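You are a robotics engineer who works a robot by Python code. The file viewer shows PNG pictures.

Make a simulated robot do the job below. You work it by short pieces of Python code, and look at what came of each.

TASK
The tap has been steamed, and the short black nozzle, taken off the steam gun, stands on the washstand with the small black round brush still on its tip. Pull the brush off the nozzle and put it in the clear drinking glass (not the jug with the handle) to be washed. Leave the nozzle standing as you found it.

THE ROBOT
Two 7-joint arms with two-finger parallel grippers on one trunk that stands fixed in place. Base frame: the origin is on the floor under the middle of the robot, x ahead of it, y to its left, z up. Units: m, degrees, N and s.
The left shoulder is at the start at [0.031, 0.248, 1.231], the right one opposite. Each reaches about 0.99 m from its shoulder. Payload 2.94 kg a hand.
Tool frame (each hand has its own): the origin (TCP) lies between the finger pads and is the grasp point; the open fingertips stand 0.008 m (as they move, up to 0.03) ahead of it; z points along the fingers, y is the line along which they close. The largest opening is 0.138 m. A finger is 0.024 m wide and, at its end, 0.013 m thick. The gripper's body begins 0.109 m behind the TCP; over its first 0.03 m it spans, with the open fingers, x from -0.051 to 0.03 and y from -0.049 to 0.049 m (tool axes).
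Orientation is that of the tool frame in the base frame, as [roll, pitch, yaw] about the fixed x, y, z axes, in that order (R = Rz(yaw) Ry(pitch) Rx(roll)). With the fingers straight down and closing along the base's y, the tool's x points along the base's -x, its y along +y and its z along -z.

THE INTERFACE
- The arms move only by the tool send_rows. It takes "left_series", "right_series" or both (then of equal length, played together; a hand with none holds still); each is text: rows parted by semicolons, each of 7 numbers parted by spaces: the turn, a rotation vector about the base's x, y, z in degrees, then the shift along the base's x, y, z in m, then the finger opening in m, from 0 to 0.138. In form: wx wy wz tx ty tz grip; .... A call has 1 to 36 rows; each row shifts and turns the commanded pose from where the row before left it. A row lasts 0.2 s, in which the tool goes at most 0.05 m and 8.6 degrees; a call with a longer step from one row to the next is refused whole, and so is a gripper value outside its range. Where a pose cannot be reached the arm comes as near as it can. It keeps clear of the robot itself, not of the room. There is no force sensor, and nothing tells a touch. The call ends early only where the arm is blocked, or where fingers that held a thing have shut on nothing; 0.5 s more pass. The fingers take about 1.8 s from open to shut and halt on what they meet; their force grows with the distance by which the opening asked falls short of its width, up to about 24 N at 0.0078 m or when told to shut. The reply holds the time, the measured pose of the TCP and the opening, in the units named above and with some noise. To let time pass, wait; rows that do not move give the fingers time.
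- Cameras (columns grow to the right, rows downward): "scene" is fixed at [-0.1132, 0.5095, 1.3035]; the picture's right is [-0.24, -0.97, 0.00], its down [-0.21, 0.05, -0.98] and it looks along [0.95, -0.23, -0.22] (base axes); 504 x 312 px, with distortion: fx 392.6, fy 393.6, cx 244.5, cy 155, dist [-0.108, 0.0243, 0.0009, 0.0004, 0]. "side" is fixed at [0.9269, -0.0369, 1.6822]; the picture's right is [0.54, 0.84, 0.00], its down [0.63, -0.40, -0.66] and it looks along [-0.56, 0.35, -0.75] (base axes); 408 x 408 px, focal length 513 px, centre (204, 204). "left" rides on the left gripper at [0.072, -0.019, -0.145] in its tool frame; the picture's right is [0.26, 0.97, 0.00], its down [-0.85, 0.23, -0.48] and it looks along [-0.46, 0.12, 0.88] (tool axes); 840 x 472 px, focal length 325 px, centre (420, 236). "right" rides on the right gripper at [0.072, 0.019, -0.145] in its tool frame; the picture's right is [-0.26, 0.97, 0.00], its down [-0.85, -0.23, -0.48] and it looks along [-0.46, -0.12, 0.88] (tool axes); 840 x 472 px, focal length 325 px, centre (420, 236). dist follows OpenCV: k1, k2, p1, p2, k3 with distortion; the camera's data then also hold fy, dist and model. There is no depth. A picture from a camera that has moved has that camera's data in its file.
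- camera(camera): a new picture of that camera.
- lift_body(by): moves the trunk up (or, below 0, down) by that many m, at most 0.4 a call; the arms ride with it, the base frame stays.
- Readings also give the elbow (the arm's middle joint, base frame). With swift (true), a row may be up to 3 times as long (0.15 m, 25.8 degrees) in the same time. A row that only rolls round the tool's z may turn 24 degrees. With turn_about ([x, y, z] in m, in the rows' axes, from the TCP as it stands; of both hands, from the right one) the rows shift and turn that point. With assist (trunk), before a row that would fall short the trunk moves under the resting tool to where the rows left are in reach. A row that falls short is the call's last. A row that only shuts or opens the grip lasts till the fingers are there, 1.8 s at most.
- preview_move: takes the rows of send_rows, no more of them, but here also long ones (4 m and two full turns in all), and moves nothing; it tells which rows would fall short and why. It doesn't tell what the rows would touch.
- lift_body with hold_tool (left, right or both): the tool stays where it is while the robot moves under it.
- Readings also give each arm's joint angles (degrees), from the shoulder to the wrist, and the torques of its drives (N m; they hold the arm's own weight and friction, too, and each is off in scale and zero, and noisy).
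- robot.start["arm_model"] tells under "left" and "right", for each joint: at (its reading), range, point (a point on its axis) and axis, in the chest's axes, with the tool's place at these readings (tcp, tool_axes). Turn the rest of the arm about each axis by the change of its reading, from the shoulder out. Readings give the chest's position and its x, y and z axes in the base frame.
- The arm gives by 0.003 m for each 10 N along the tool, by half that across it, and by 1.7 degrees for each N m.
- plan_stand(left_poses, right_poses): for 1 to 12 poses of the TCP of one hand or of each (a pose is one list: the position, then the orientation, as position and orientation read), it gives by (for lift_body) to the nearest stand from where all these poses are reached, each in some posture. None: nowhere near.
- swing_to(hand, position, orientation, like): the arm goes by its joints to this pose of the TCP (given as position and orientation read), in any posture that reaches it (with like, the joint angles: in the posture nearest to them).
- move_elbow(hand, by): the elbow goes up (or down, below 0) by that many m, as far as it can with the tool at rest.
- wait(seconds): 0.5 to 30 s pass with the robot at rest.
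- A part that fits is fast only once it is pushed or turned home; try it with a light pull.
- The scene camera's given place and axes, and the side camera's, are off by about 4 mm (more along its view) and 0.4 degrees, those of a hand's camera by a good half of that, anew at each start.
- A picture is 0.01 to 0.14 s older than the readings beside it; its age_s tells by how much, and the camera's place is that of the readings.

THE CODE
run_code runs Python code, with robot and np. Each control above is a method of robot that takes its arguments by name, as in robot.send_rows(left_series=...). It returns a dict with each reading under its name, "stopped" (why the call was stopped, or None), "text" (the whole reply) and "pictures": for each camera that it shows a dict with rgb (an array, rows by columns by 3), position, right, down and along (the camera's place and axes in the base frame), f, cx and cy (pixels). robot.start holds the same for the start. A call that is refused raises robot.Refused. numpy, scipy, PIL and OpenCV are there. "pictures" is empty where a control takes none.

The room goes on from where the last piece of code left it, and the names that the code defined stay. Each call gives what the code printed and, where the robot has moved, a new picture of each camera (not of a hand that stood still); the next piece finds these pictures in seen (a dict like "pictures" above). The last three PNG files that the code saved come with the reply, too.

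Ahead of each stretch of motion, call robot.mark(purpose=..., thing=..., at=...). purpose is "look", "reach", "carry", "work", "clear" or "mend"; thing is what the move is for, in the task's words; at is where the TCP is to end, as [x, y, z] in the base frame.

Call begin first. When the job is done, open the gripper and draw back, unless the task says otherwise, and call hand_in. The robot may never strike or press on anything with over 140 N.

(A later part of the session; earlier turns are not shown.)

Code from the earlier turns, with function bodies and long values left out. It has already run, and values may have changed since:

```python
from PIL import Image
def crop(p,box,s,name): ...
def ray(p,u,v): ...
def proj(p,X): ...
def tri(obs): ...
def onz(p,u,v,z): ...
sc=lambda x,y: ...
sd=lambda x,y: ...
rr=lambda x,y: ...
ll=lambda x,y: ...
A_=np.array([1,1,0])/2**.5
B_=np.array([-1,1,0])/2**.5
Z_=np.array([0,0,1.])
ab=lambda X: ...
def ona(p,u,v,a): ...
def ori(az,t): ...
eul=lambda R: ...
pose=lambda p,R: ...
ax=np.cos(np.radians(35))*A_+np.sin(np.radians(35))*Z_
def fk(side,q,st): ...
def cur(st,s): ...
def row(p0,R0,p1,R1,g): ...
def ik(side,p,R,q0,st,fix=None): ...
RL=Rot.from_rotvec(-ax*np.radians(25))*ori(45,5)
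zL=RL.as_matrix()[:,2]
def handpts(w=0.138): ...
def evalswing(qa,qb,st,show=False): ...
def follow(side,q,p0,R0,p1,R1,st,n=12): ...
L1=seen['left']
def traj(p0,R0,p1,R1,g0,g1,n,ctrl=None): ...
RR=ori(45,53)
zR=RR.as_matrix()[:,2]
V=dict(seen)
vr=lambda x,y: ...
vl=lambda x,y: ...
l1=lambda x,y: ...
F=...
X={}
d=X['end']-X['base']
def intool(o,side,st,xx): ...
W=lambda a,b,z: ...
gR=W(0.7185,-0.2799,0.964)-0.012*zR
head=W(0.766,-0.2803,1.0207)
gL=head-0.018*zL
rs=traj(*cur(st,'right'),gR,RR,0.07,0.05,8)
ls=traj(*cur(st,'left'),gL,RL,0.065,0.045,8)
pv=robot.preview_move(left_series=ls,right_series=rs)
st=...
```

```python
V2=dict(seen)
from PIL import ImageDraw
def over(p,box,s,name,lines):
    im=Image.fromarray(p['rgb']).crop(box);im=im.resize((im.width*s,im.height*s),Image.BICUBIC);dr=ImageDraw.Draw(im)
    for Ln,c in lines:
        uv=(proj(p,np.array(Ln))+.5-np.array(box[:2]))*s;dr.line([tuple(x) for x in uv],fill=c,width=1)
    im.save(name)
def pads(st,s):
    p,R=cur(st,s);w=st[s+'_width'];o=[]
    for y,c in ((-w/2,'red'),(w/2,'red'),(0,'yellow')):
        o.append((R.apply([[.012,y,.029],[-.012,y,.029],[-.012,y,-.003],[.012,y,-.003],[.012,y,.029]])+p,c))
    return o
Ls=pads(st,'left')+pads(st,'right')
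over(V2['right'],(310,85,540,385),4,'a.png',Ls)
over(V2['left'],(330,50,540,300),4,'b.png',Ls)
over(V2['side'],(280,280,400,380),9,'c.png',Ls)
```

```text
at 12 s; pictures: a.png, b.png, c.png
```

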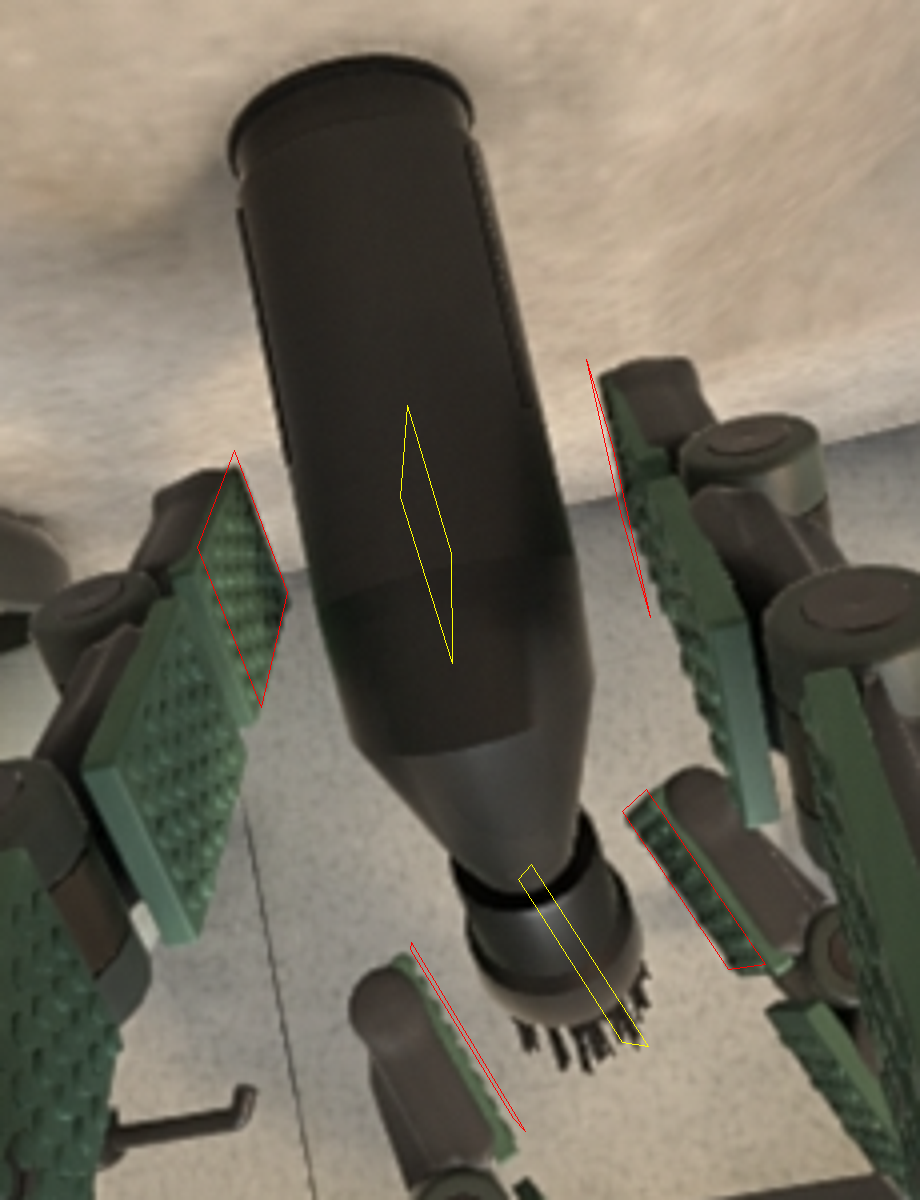

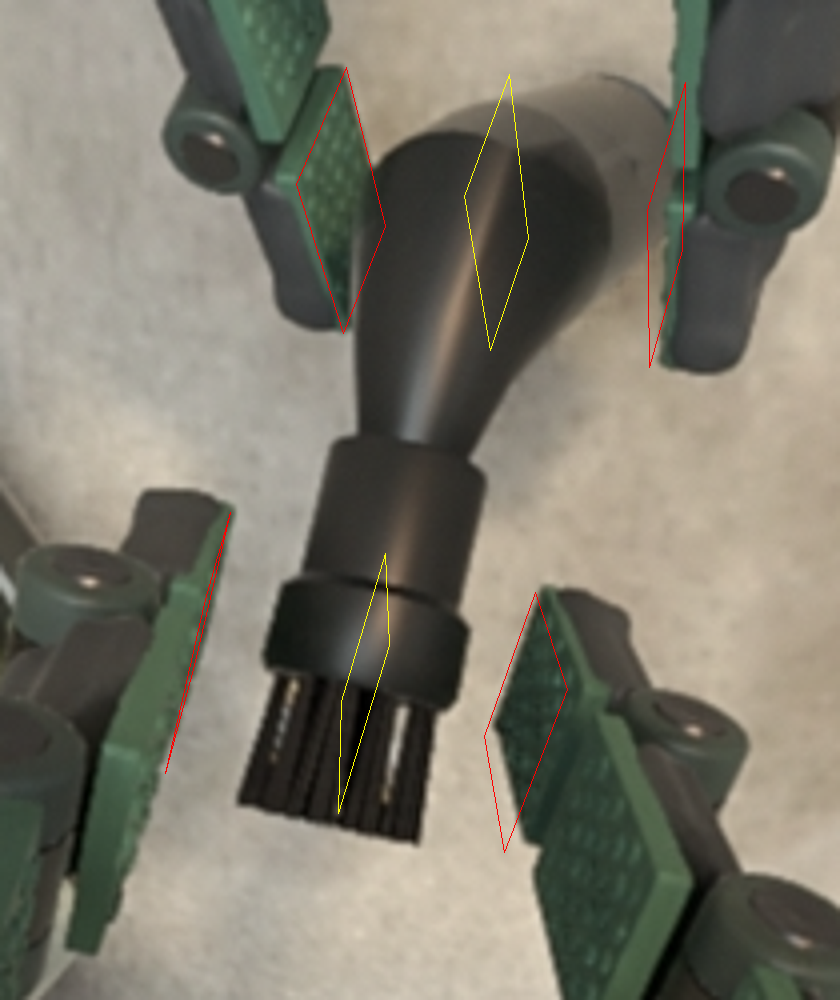

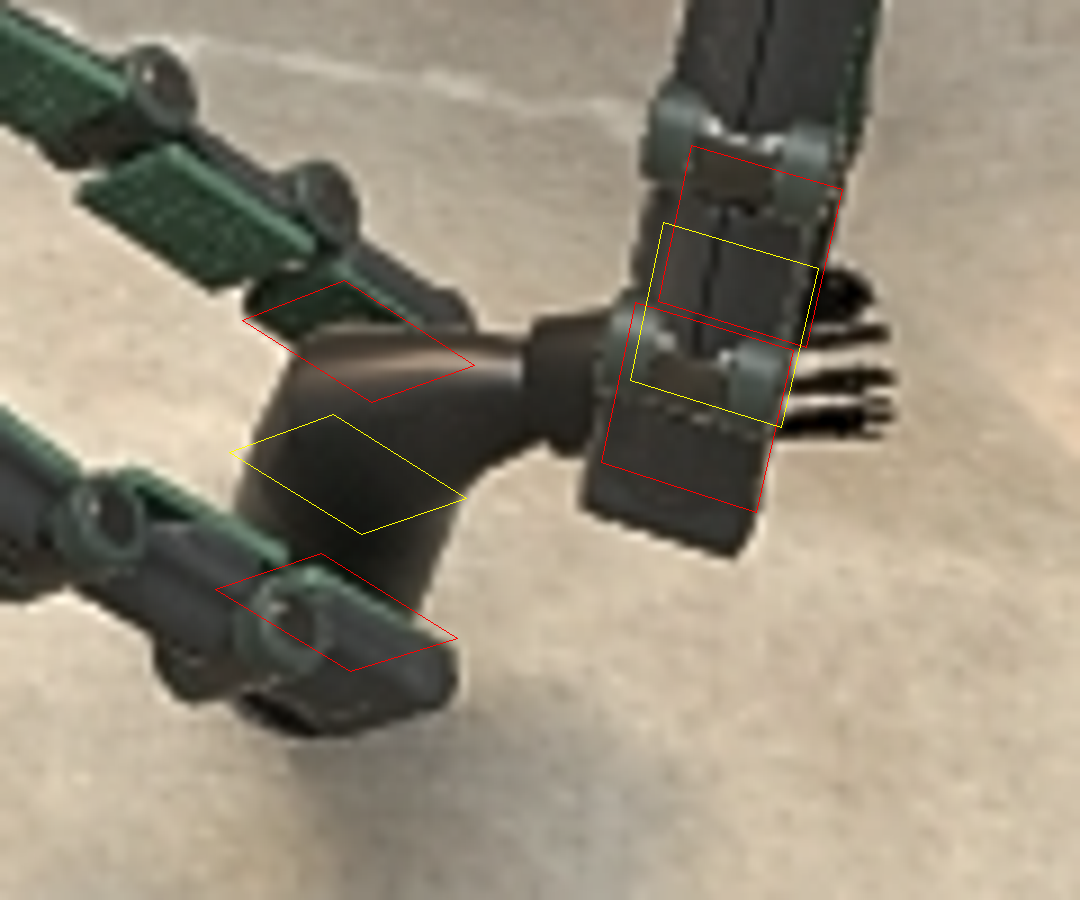

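```python
Zr=lambda g:'0 0 0 0 0 0 %.4f'%g
robot.mark(purpose='work',thing='hold the nozzle and grip its brush',at=[float(v) for v in gL])
rs=';'.join(Zr(g) for g in (0.042,0.035,0.022,0.022,0.022))
ls=';'.join(Zr(g) for g in (0.045,0.040,0.034,0.027,0.012))
st=robot.send_rows(left_series=ls,right_series=rs);print(st['text'])
```

```text
time_s: 14.5
left_position: [0.735, 0.3491, 1.0382]
left_orientation: [-159.8, 7.4, -147.3]
left_width: 0.0277
left_joint angles: [73.7, 66.9, -60.5, 85.3, 92.4, -72.4, 65.0]
left_joint torques: [28.04, 10.87, 12.17, -0.39, -0.65, 0.96, -0.08]
left_elbow: [0.3197, 0.5208, 1.2524]
right_position: [0.7004, 0.3031, 0.9707]
right_orientation: [179.9, 53.1, -135.0]
right_width: 0.0353
right_joint angles: [89.2, 7.9, -79.0, 54.0, -119.3, 33.1, -145.6]
right_joint torques: [19.63, 5.88, 8.07, 0.34, 0.79, -1.04, 0.0]
right_elbow: [0.4211, -0.1545, 1.2062]
left joints allow a turn about the tool's z of: [230.0, -100.0]
right joints allow a turn about the tool's z of: [360.0, -30.0]
trunk travel left (down, up): [-0.405, 0.33]
chest position: [0.021, -0.0001, 1.2337]
chest axes: [[0.9985, 0.0, -0.0546], [0.0, 1.0, -0.0003], [0.0546, 0.0003, 0.9985]]
at 14 s; pictures: scene, right, left, side
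```

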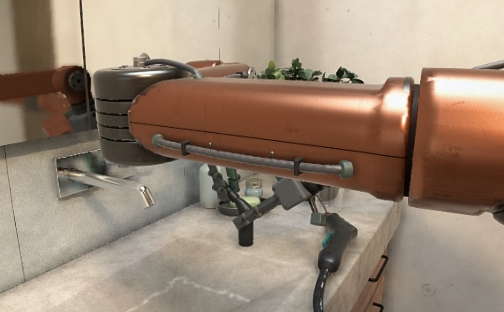

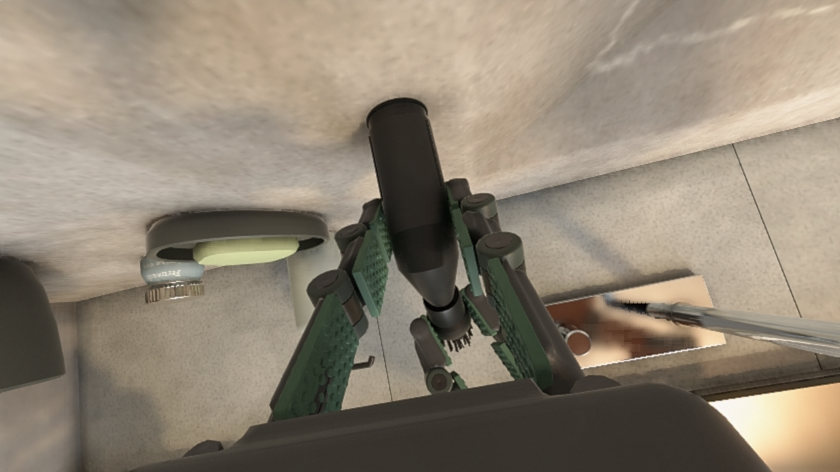

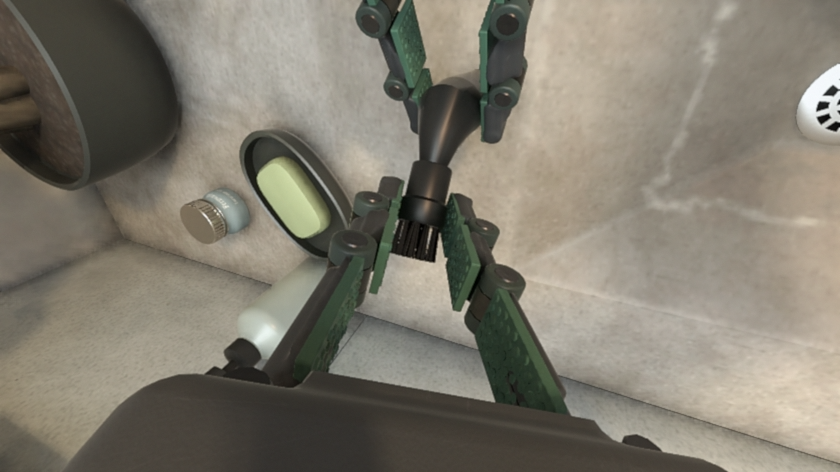

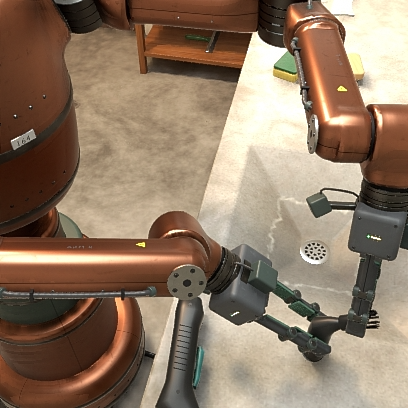

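```python
V3=dict(seen);st3=st
mv=lambda d,g:'0 0 0 %.5f %.5f %.5f %.4f'%(*d,g)
robot.mark(purpose='work',thing='pull the brush off the nozzle',at=[float(v) for v in gL+0.04*ax])
ls=';'.join(mv(ax*0.002,0.012) for i in range(7))
st=robot.send_rows(left_series=ls);print(st['text'])
crop(seen['right'],(310,85,540,385),3,'a.png')
crop(seen['left'],(330,30,540,280),4,'b.png')
crop(seen['side'],(280,280,400,380),8,'c.png')
```

```text
time_s: 16.2
left_position: [0.74, 0.3524, 1.04]
left_orientation: [-159.6, 6.2, -147.6]
left_width: 0.0277
left_joint angles: [74.3, 65.8, -60.0, 82.0, 93.9, -73.7, 62.6]
left_joint torques: [33.28, 17.64, 15.25, -4.56, -3.75, 2.12, -0.3]
left_elbow: [0.3252, 0.5111, 1.2524]
right_position: [0.7008, 0.3065, 0.9728]
right_orientation: [179.7, 53.5, -135.3]
right_width: 0.0353
right_joint angles: [89.3, 7.6, -78.9, 53.5, -119.5, 32.7, -145.4]
right_joint torques: [16.39, 5.45, 5.19, 1.38, 1.21, 1.54, -0.03]
right_elbow: [0.4259, -0.1533, 1.2086]
left joints allow a turn about the tool's z of: [230.0, -110.0]
trunk travel left (down, up): [-0.405, 0.33]
chest position: [0.0209, 0.0, 1.2337]
chest axes: [[0.9985, 0.0, -0.0545], [0.0, 1.0, -0.0004], [0.0545, 0.0004, 0.9985]]
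at 16 s; pictures: scene, right, left, side, a.png, b.png, c.png
```

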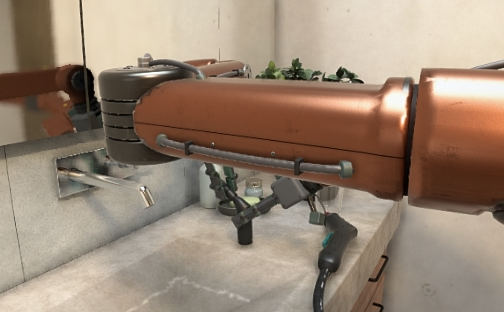

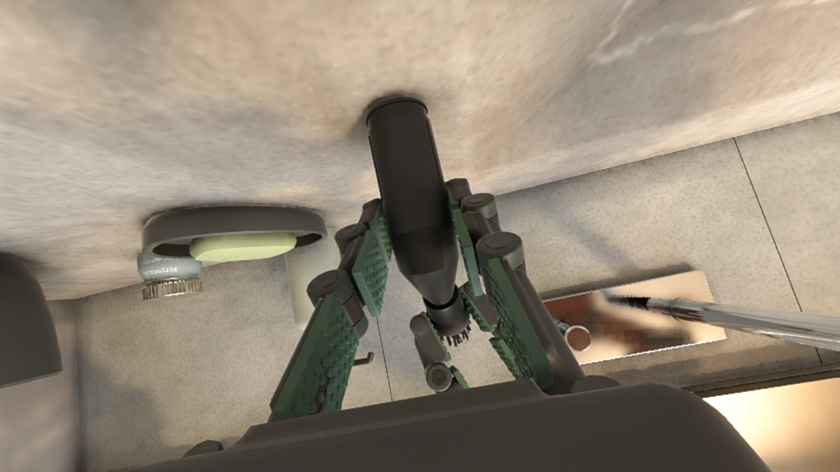

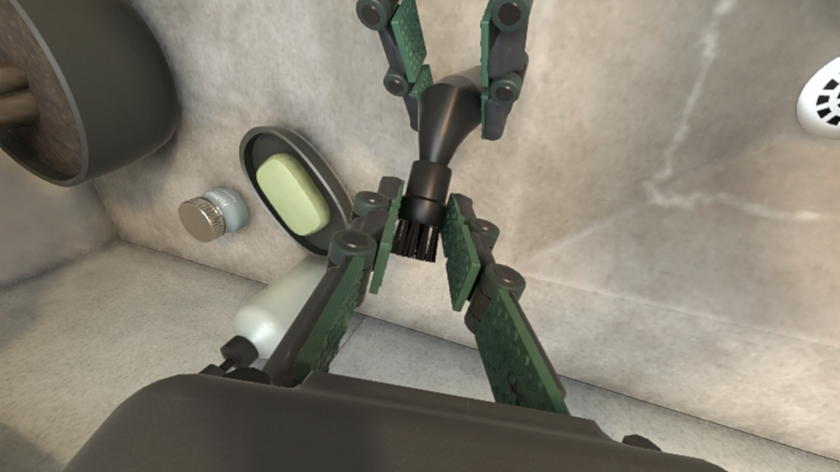

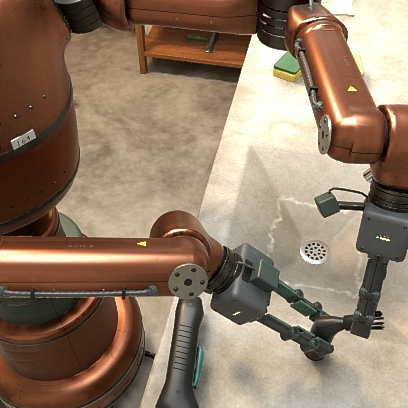

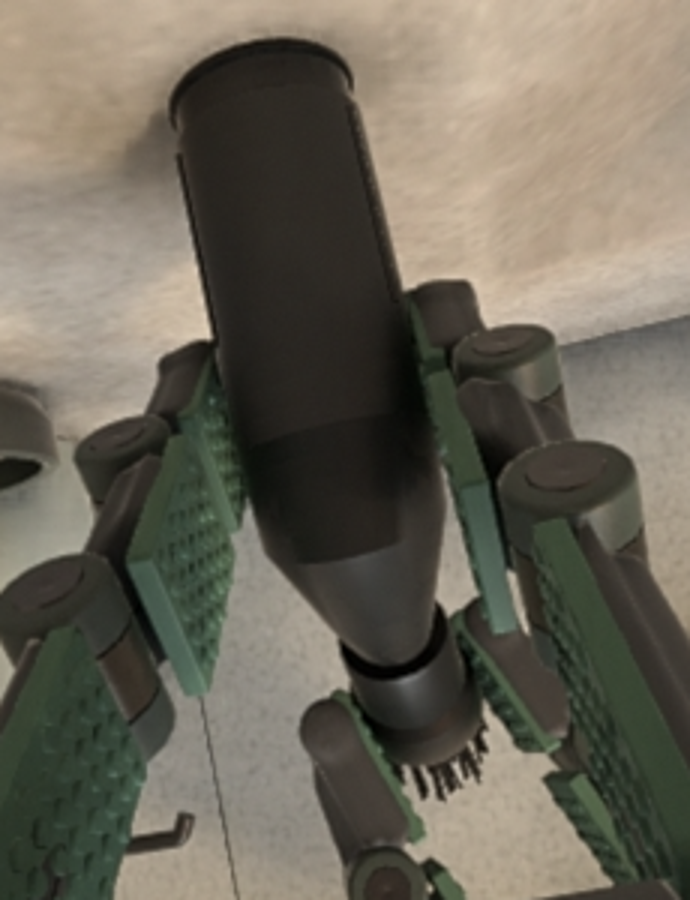

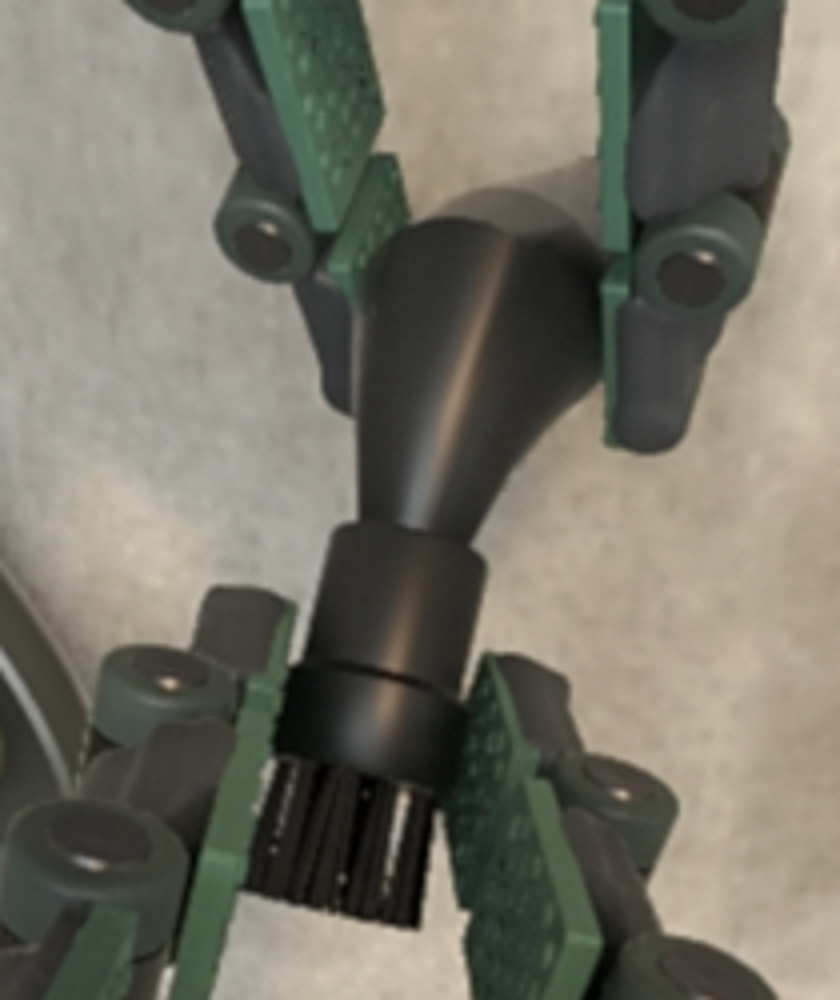

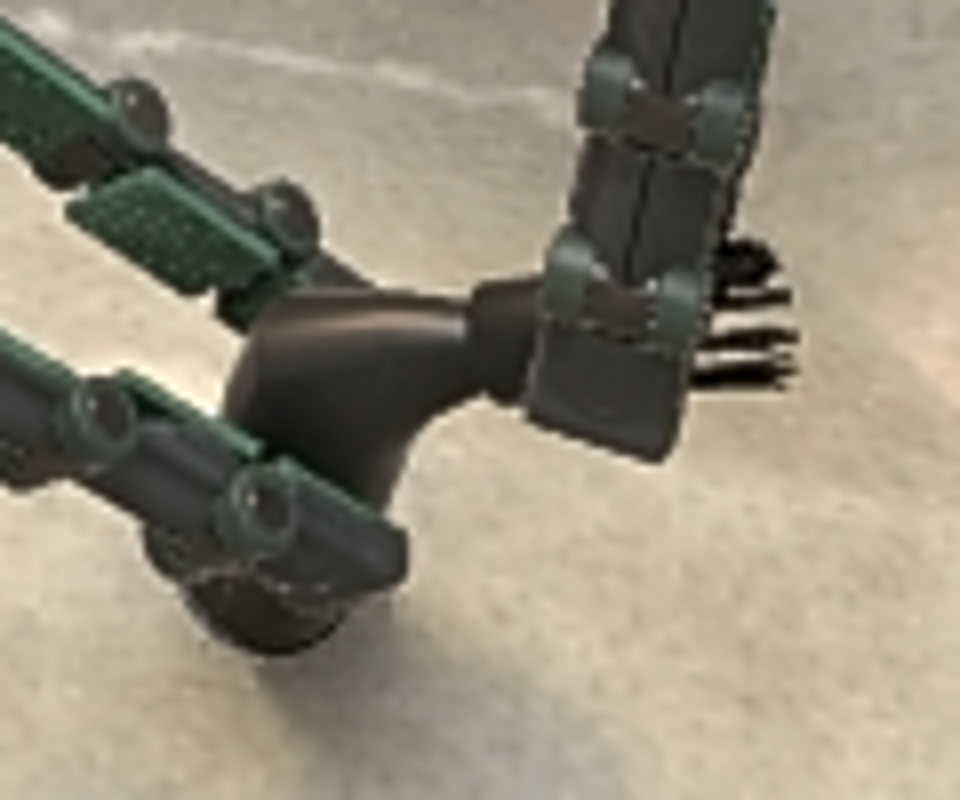

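```python
def force(side,sa,sb):
    q=np.array(sb[side+'_joint angles']);p,R,_=fk(side,q,sb);J=[]
    pt=lambda p,R:p+R[:,2]*0.015
    for i in range(7):
        q2=q.copy();q2[i]+=0.01;p2,R2,_=fk(side,q2,sb);J.append((pt(p2,R2)-pt(p,R))/np.radians(0.01))
    J=np.array(J);dt=np.array(sb[side+'_joint torques'])-np.array(sa[side+'_joint torques'])
    w=np.array([1,1,1.5,1.5,4,4,4])
    F=np.linalg.lstsq(J*w[:,None],dt*w,rcond=None)[0];return ab(F),np.linalg.norm(F),dt-J@F
print(force('left',st3,st));print(force('right',st3,st))
```

```text
(array([10.4315,  0.7748,  7.2467]), np.float64(12.72522191628723), array([ 0.3668, -0.1032, -0.21  ,  0.0254, -0.0197, -0.0135, -0.2196]))
(array([-14.2255,  -1.0174,  -1.5759]), np.float64(14.348599349238157), array([ 0.9944, -1.2767,  0.2388, -0.2151, -0.1621,  0.243 , -0.0306]))
at 16 s; pictures: none, as the robot has not moved
```

```python
ls=';'.join(mv(ax*0.002,0.012) for i in range(5))
st=robot.send_rows(left_series=ls);print(st['text'])
print(force('left',st3,st));print(force('right',st3,st))
V4={c:robot.camera(camera=c)['pictures'][c] for c in ('right','left','side')}
crop(V4['right'],(310,85,540,385),3,'a.png')
crop(V4['left'],(330,30,540,280),4,'b.png')
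crop(V4['side'],(280,280,400,380),8,'c.png')
```

```text
time_s: 17.5
left_position: [0.7444, 0.3562, 1.0423]
left_orientation: [-159.8, 5.8, -147.7]
left_width: 0.0277
left_joint angles: [74.8, 65.0, -59.9, 79.7, 94.5, -74.7, 61.1]
left_joint torques: [37.45, 21.85, 17.94, -5.42, -5.1, 3.11, -0.24]
left_elbow: [0.3313, 0.5072, 1.2564]
right_position: [0.7025, 0.3071, 0.9772]
right_orientation: [179.5, 54.3, -135.4]
right_width: 0.0353
right_joint angles: [89.4, 7.7, -78.7, 53.6, -119.9, 32.2, -145.1]
right_joint torques: [13.13, 4.39, 2.37, 1.71, 1.53, 3.3, -0.1]
right_elbow: [0.4255, -0.1537, 1.2053]
left joints allow a turn about the tool's z of: [230.0, -110.0]
trunk travel left (down, up): [-0.405, 0.33]
chest position: [0.021, 0.0, 1.2337]
chest axes: [[0.9985, 0.0, -0.0546], [0.0, 1.0, -0.0004], [0.0546, 0.0004, 0.9985]]
(array([14.5025,  0.9847, 13.7412]), np.float64(20.002834109264988), array([ 0.112 ,  0.6186, -0.355 ,  0.6209, -0.0441,  0.0668, -0.1594]))
(array([-20.9694,  -1.3259,  -5.5813]), np.float64(21.739966308507235), array([ 1.7848, -2.0741,  0.2922, -0.5346, -0.1662,  0.3899, -0.1011]))
at 18 s; pictures: scene, right, left, side, a.png, b.png, c.png
```

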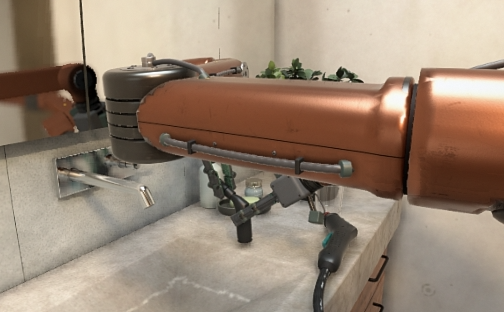

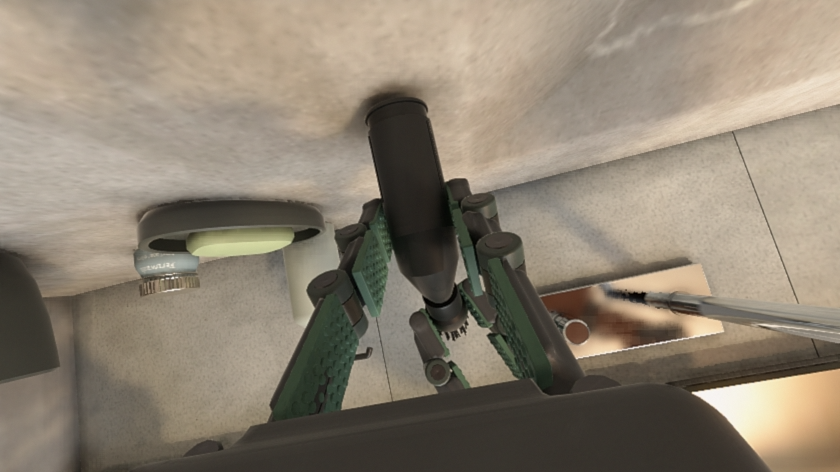

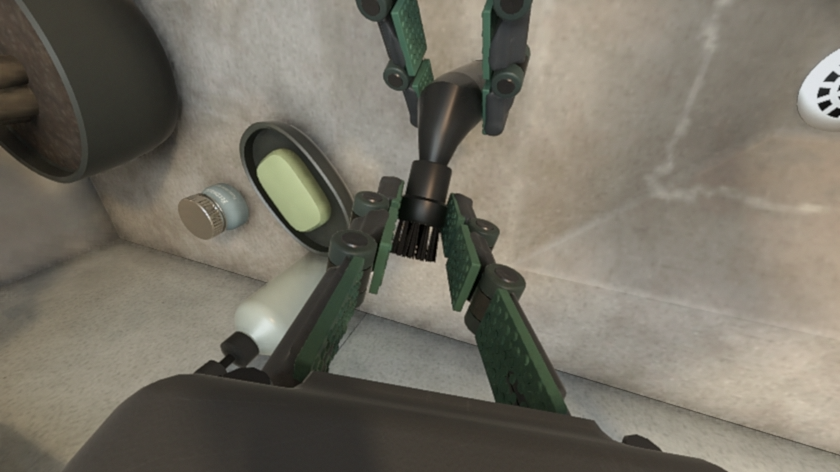

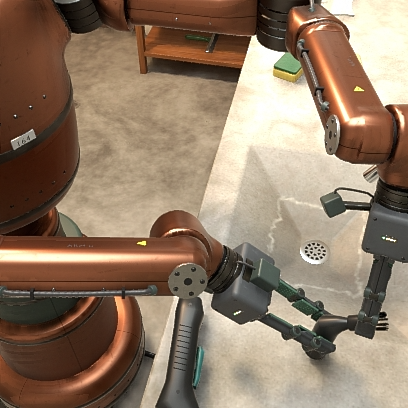

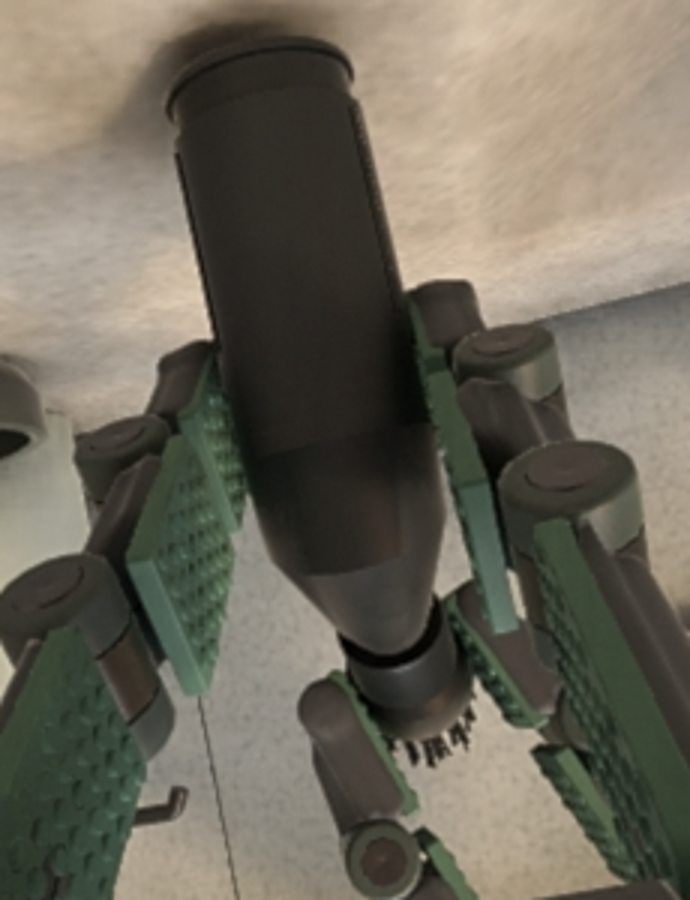

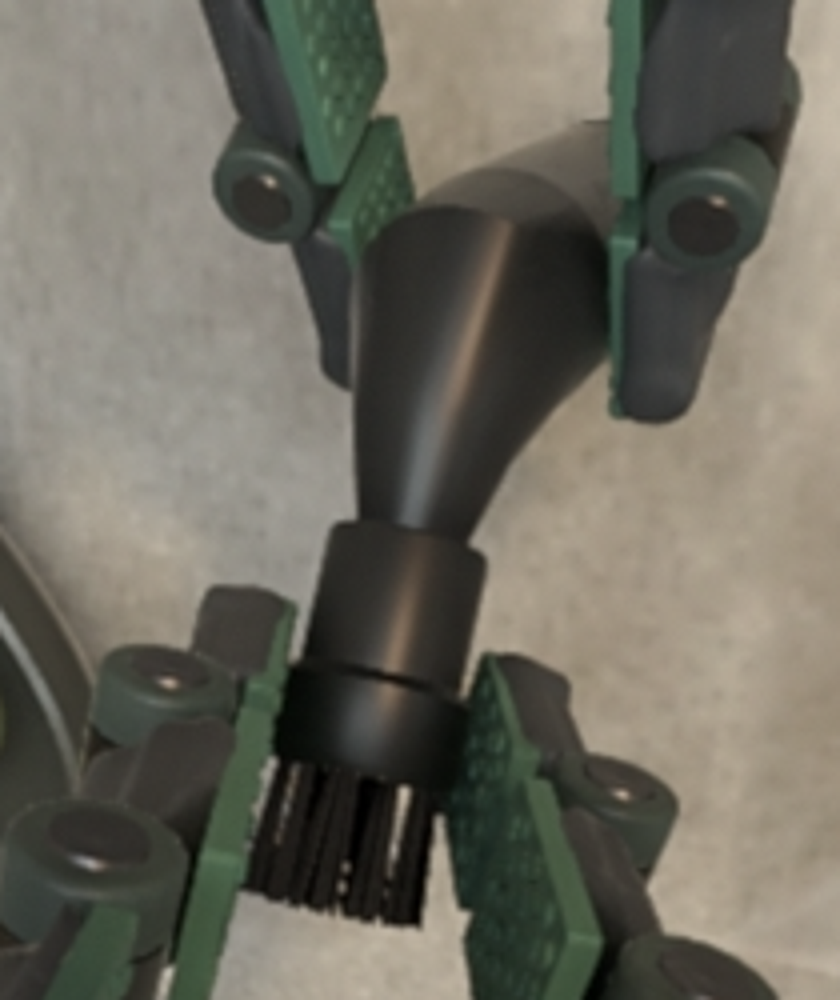

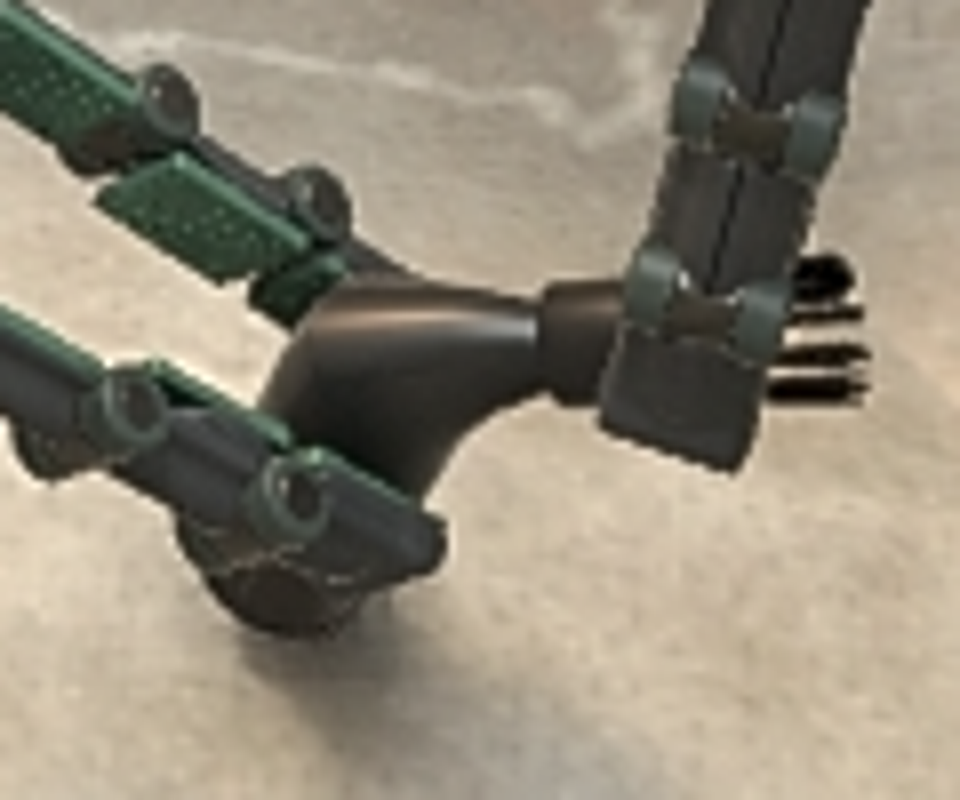

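```python
ax2=np.cos(np.radians(33))*A_+np.sin(np.radians(33))*Z_
ls=';'.join(mv(ax2*0.002,0.012) for i in range(4))
st=robot.send_rows(left_series=ls);print(st['text'])
print(force('left',st3,st));print(force('right',st3,st))
def look3():
    V4={c:robot.camera(camera=c)['pictures'][c] for c in ('right','left','side')}
    crop(V4['right'],(310,85,540,385),3,'a.png')
    crop(V4['left'],(330,30,540,280),4,'b.png')
    crop(V4['side'],(288,280,408,380),8,'c.png');return V4
V5=look3()
```

```text
time_s: 18.7
left_position: [0.7474, 0.3598, 1.0431]
left_orientation: [-159.8, 5.3, -147.8]
left_width: 0.0277
left_joint angles: [75.3, 64.2, -59.7, 77.4, 94.9, -75.5, 59.7]
left_joint torques: [41.11, 23.53, 19.25, -7.07, -6.27, 3.76, -0.3]
left_elbow: [0.3321, 0.5045, 1.2536]
right_position: [0.7032, 0.3076, 0.9797]
right_orientation: [179.6, 54.7, -135.3]
right_width: 0.0353
right_joint angles: [89.5, 7.7, -78.6, 53.5, -120.3, 32.0, -144.8]
right_joint torques: [10.03, 3.39, 0.0, 2.08, 1.71, 4.98, -0.01]
right_elbow: [0.4247, -0.1529, 1.2094]
left joints allow a turn about the tool's z of: [230.0, -110.0]
trunk travel left (down, up): [-0.405, 0.33]
chest position: [0.0209, 0.0, 1.2337]
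chest axes: [[0.9985, 0.0, -0.0545], [0.0, 1.0, -0.0004], [0.0545, 0.0004, 0.9985]]
(array([18.4464,  0.8876, 17.517 ]), np.float64(25.453974833407578), array([ 1.0504, -0.3737, -0.6278,  0.2543, -0.1058, -0.0491, -0.2192]))
(array([-27.302 ,  -1.7198,  -9.1721]), np.float64(28.85280387562941), array([ 2.4032, -2.9648,  0.5376, -0.6823, -0.2773,  0.5699, -0.0115]))
at 19 s; pictures: scene, left, side, a.png, b.png, c.png
```

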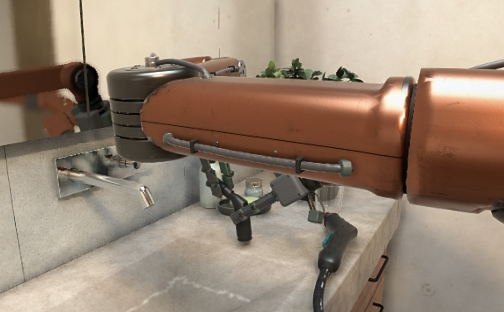

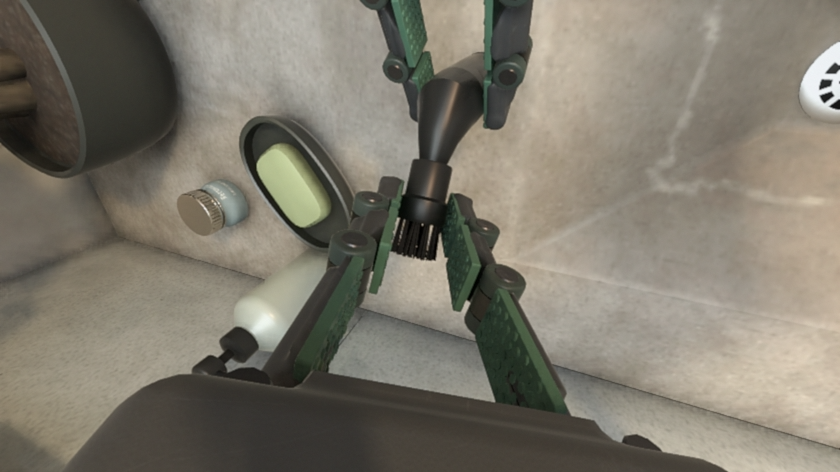

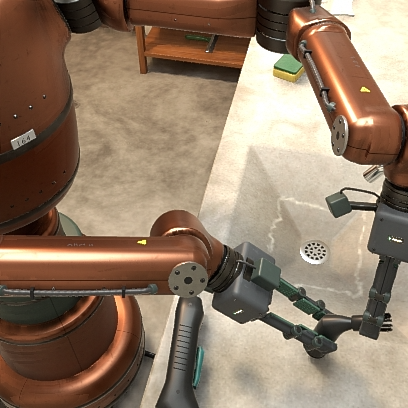

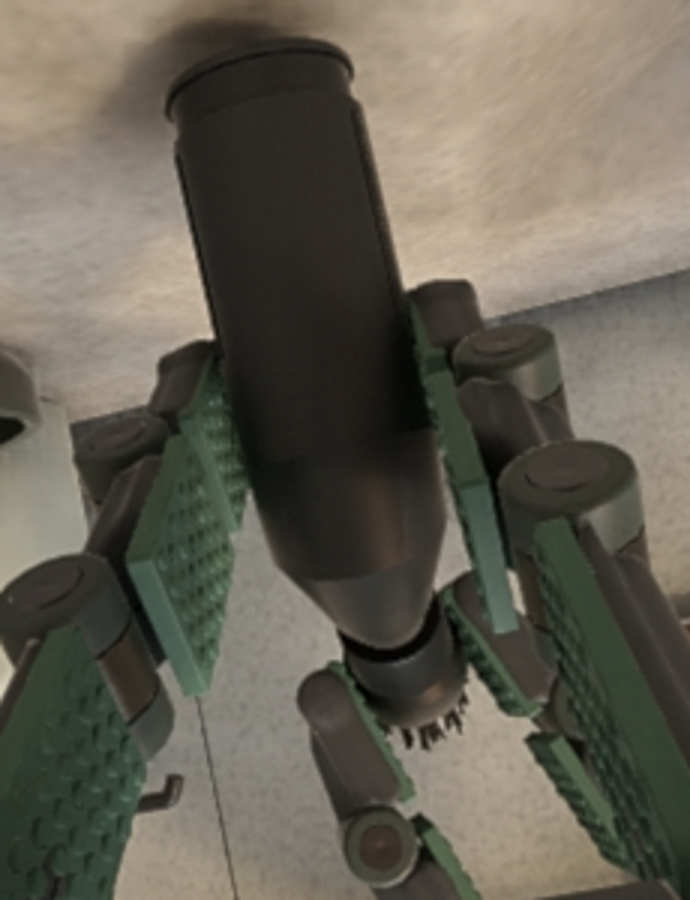

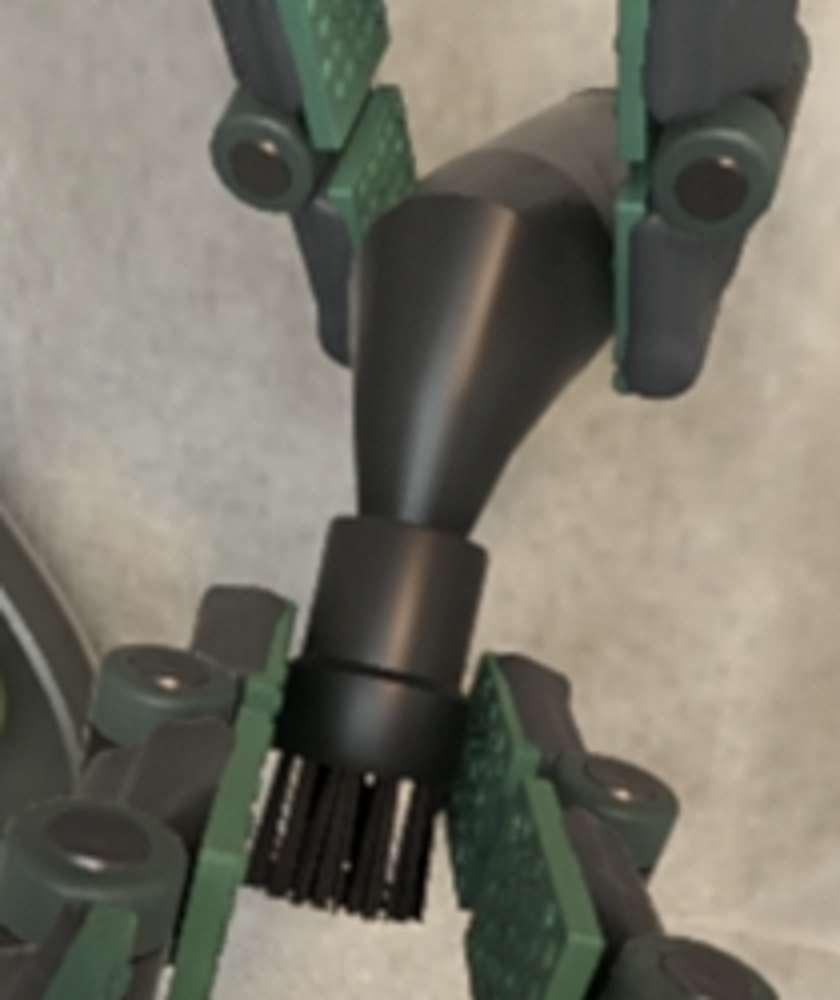

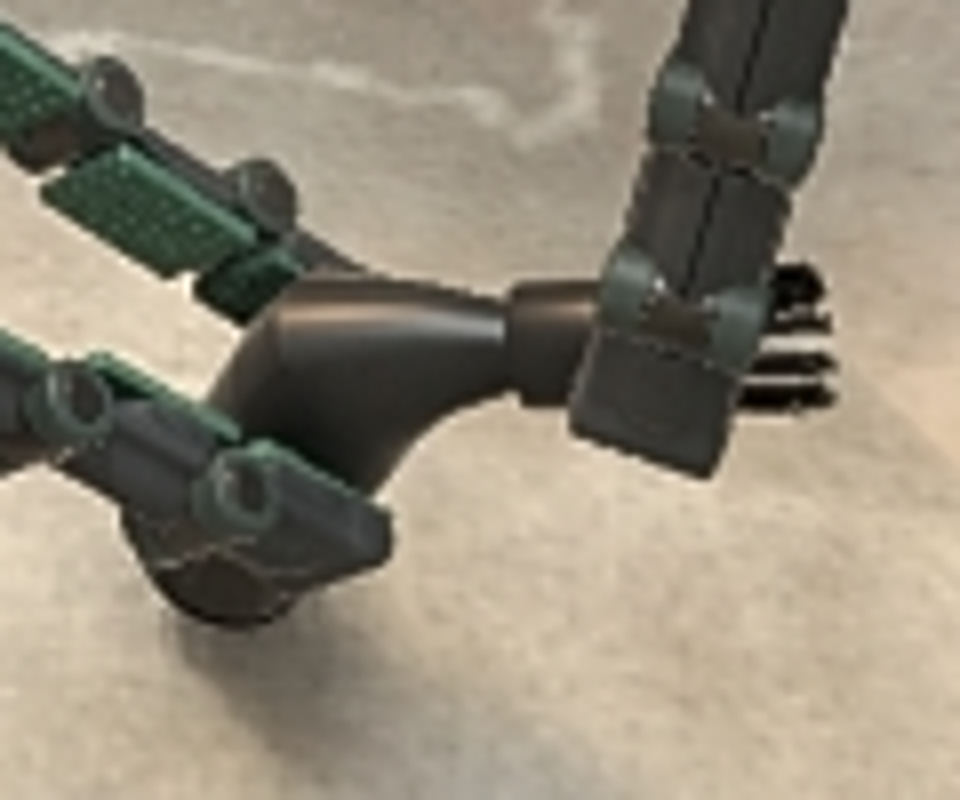

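```python
ax3=np.cos(np.radians(27))*A_+np.sin(np.radians(27))*Z_
tw=lambda w,d,g:'%.4f %.4f %.4f %.5f %.5f %.5f %.4f'%(*w,*d,g)
ls=';'.join(tw(ax3*3,np.zeros(3),0.012) for i in range(4))
ta=[float(v) for v in 0.018*cur(st,'left')[1].as_matrix()[:,2]]
pv=robot.preview_move(left_series=ls+';'+mv(ax3*0.02,0.012),turn_about=ta);print(pv['text'])
if 'every row' in pv['text']:
    st=robot.send_rows(left_series=ls,turn_about=ta);print(st['text'])
    print(force('left',st3,st));print(force('right',st3,st))
    V6=look3()
```

```text
every row is in reach
time_s: 20.0
left_position: [0.7522, 0.3596, 1.0465]
left_orientation: [-169.8, 4.1, -143.3]
left_width: 0.0271
left_joint angles: [80.9, 58.4, -64.2, 71.0, 91.0, -84.4, 65.8]
left_joint torques: [41.08, 20.71, 15.55, -5.7, -5.87, 2.15, -0.33]
left_elbow: [0.3633, 0.4687, 1.2674]
right_position: [0.7023, 0.3081, 0.979]
right_orientation: [179.2, 54.7, -135.6]
right_width: 0.0353
right_joint angles: [89.3, 7.9, -78.6, 53.8, -120.1, 31.8, -145.0]
right_joint torques: [11.42, 4.08, 1.15, 1.4, 1.52, 4.47, -0.23]
right_elbow: [0.4238, -0.1555, 1.2096]
left joints allow a turn about the tool's z of: [230.0, -100.0]
trunk travel left (down, up): [-0.405, 0.33]
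chest position: [0.0207, 0.0002, 1.2337]
chest axes: [[0.9985, 0.0, -0.0543], [-0.0001, 1.0, -0.0005], [0.0543, 0.0006, 0.9985]]
(array([14.8253,  2.2035, 16.0218]), np.float64(21.93954478004647), array([ 2.538 , -1.7107, -1.6703, -0.0233, -0.1832, -0.1391, -0.2494]))
(array([-24.878 ,  -2.2701,  -7.544 ]), np.float64(26.095594550896383), array([ 2.248 , -2.9947,  0.7035, -0.7894, -0.2344,  0.5845, -0.2313]))
at 20 s; pictures: scene, left, side, a.png, b.png, c.png
```

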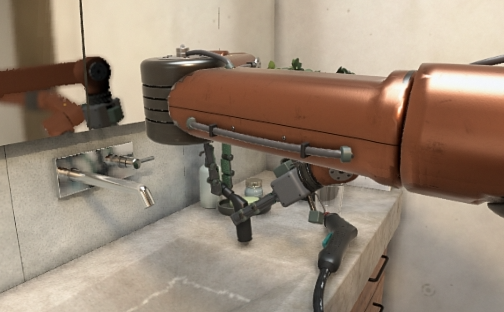

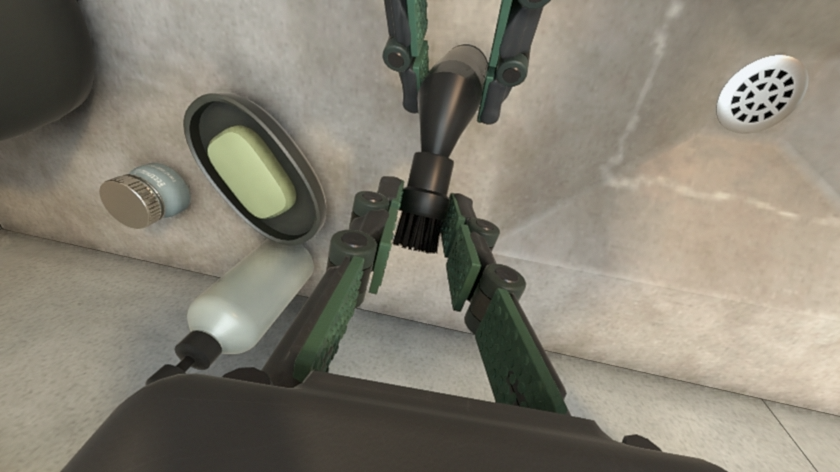

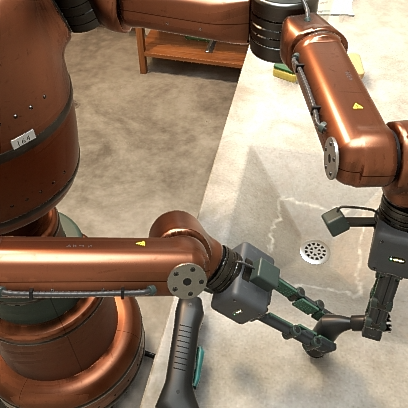

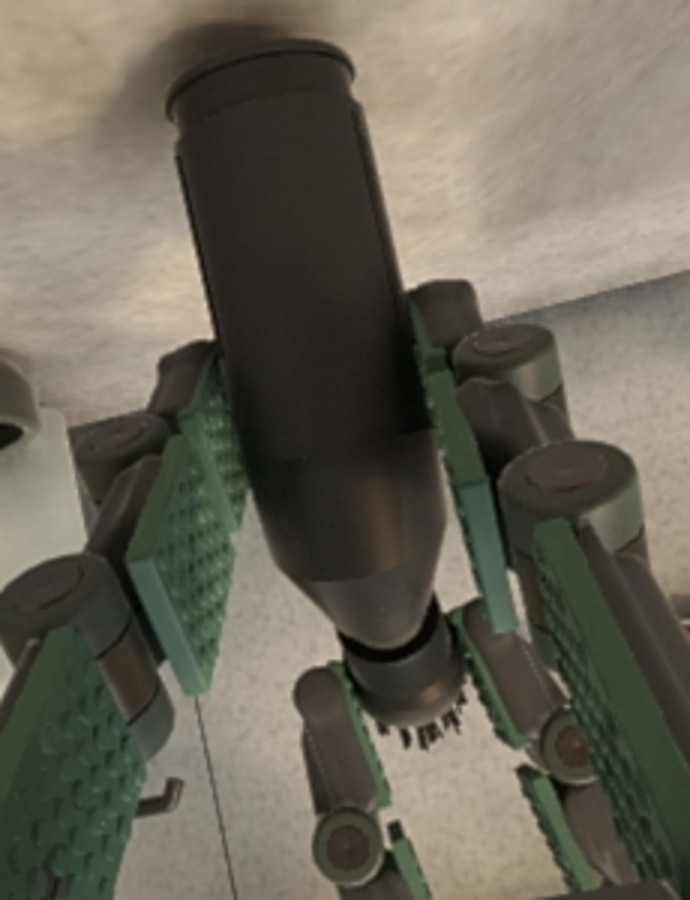

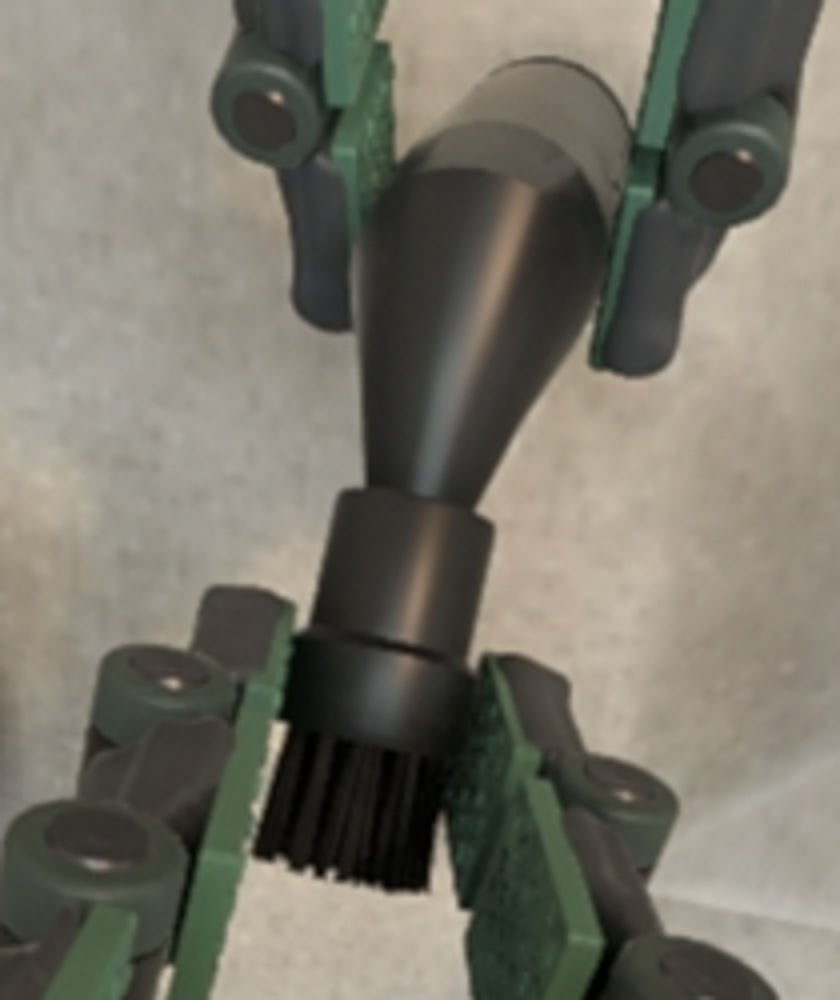

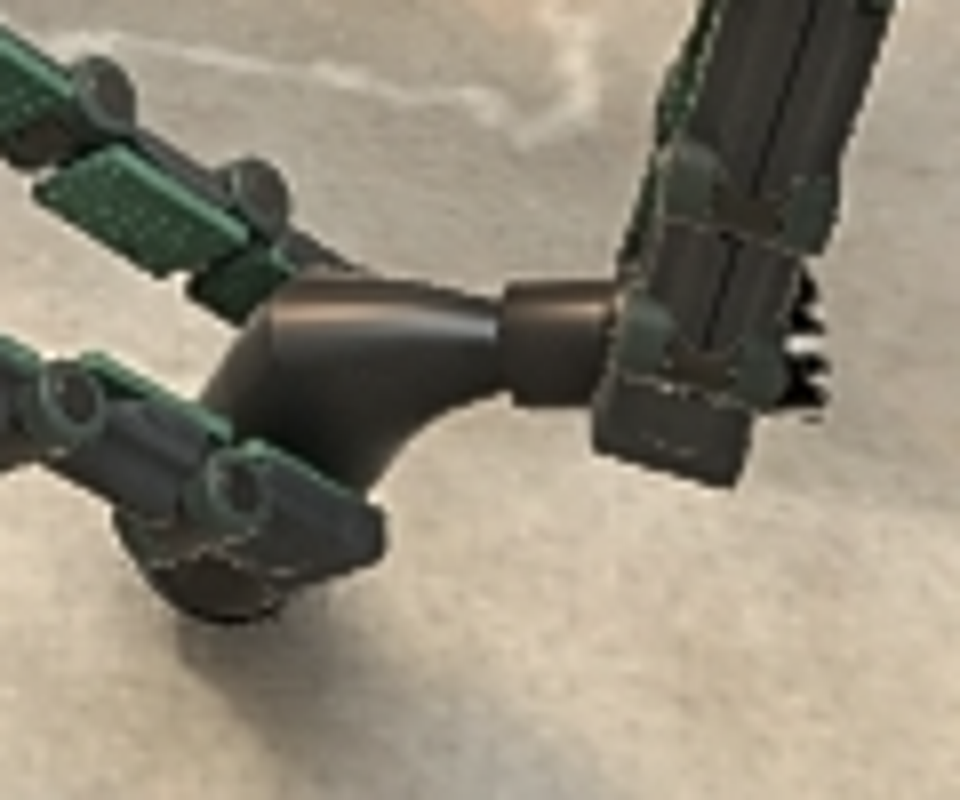

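```python
ax4=np.cos(np.radians(40))*A_+np.sin(np.radians(40))*Z_
ls=';'.join(mv(ax4*0.002,0.012) for i in range(5))
st=robot.send_rows(left_series=ls);print(st['text'])
print(force('left',st3,st));print(force('right',st3,st))
V7=look3()
```

```text
time_s: 21.8
left_position: [0.7606, 0.371, 1.0627]
left_orientation: [-170.2, 5.5, -142.9]
left_width: 0.0271
left_joint angles: [82.3, 57.9, -64.2, 68.2, 90.0, -85.2, 64.1]
left_joint torques: [29.35, 11.61, 9.95, -1.16, -1.03, 0.44, -0.11]
left_elbow: [0.3652, 0.4642, 1.274]
right_position: [0.6988, 0.3035, 0.9703]
right_orientation: [-179.9, 52.9, -134.8]
right_width: 0.0353
right_joint angles: [89.2, 7.9, -79.1, 54.1, -119.2, 33.1, -145.8]
right_joint torques: [19.49, 7.44, 7.5, 0.37, 0.62, -0.54, 0.13]
right_elbow: [0.4248, -0.1566, 1.2034]
left joints allow a turn about the tool's z of: [230.0, -100.0]
trunk travel left (down, up): [-0.405, 0.33]
chest position: [0.0206, -0.0001, 1.2337]
chest axes: [[0.9985, 0.0, -0.0543], [0.0, 1.0, -0.0003], [0.0543, 0.0003, 0.9985]]
(array([ 0.7235,  2.1201, -0.2257]), np.float64(2.251445721697927), array([ 2.1327, -0.6658, -1.6162, -0.1049, -0.0232, -0.026 , -0.03  ]))
(array([-3.4101, -1.4005,  0.8597]), np.float64(3.78541636836206), array([ 0.1525,  0.1483, -0.2089,  0.3492, -0.1247, -0.0209,  0.1299]))
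at 22 s; pictures: scene, right, left, side, a.png, b.png, c.png
```

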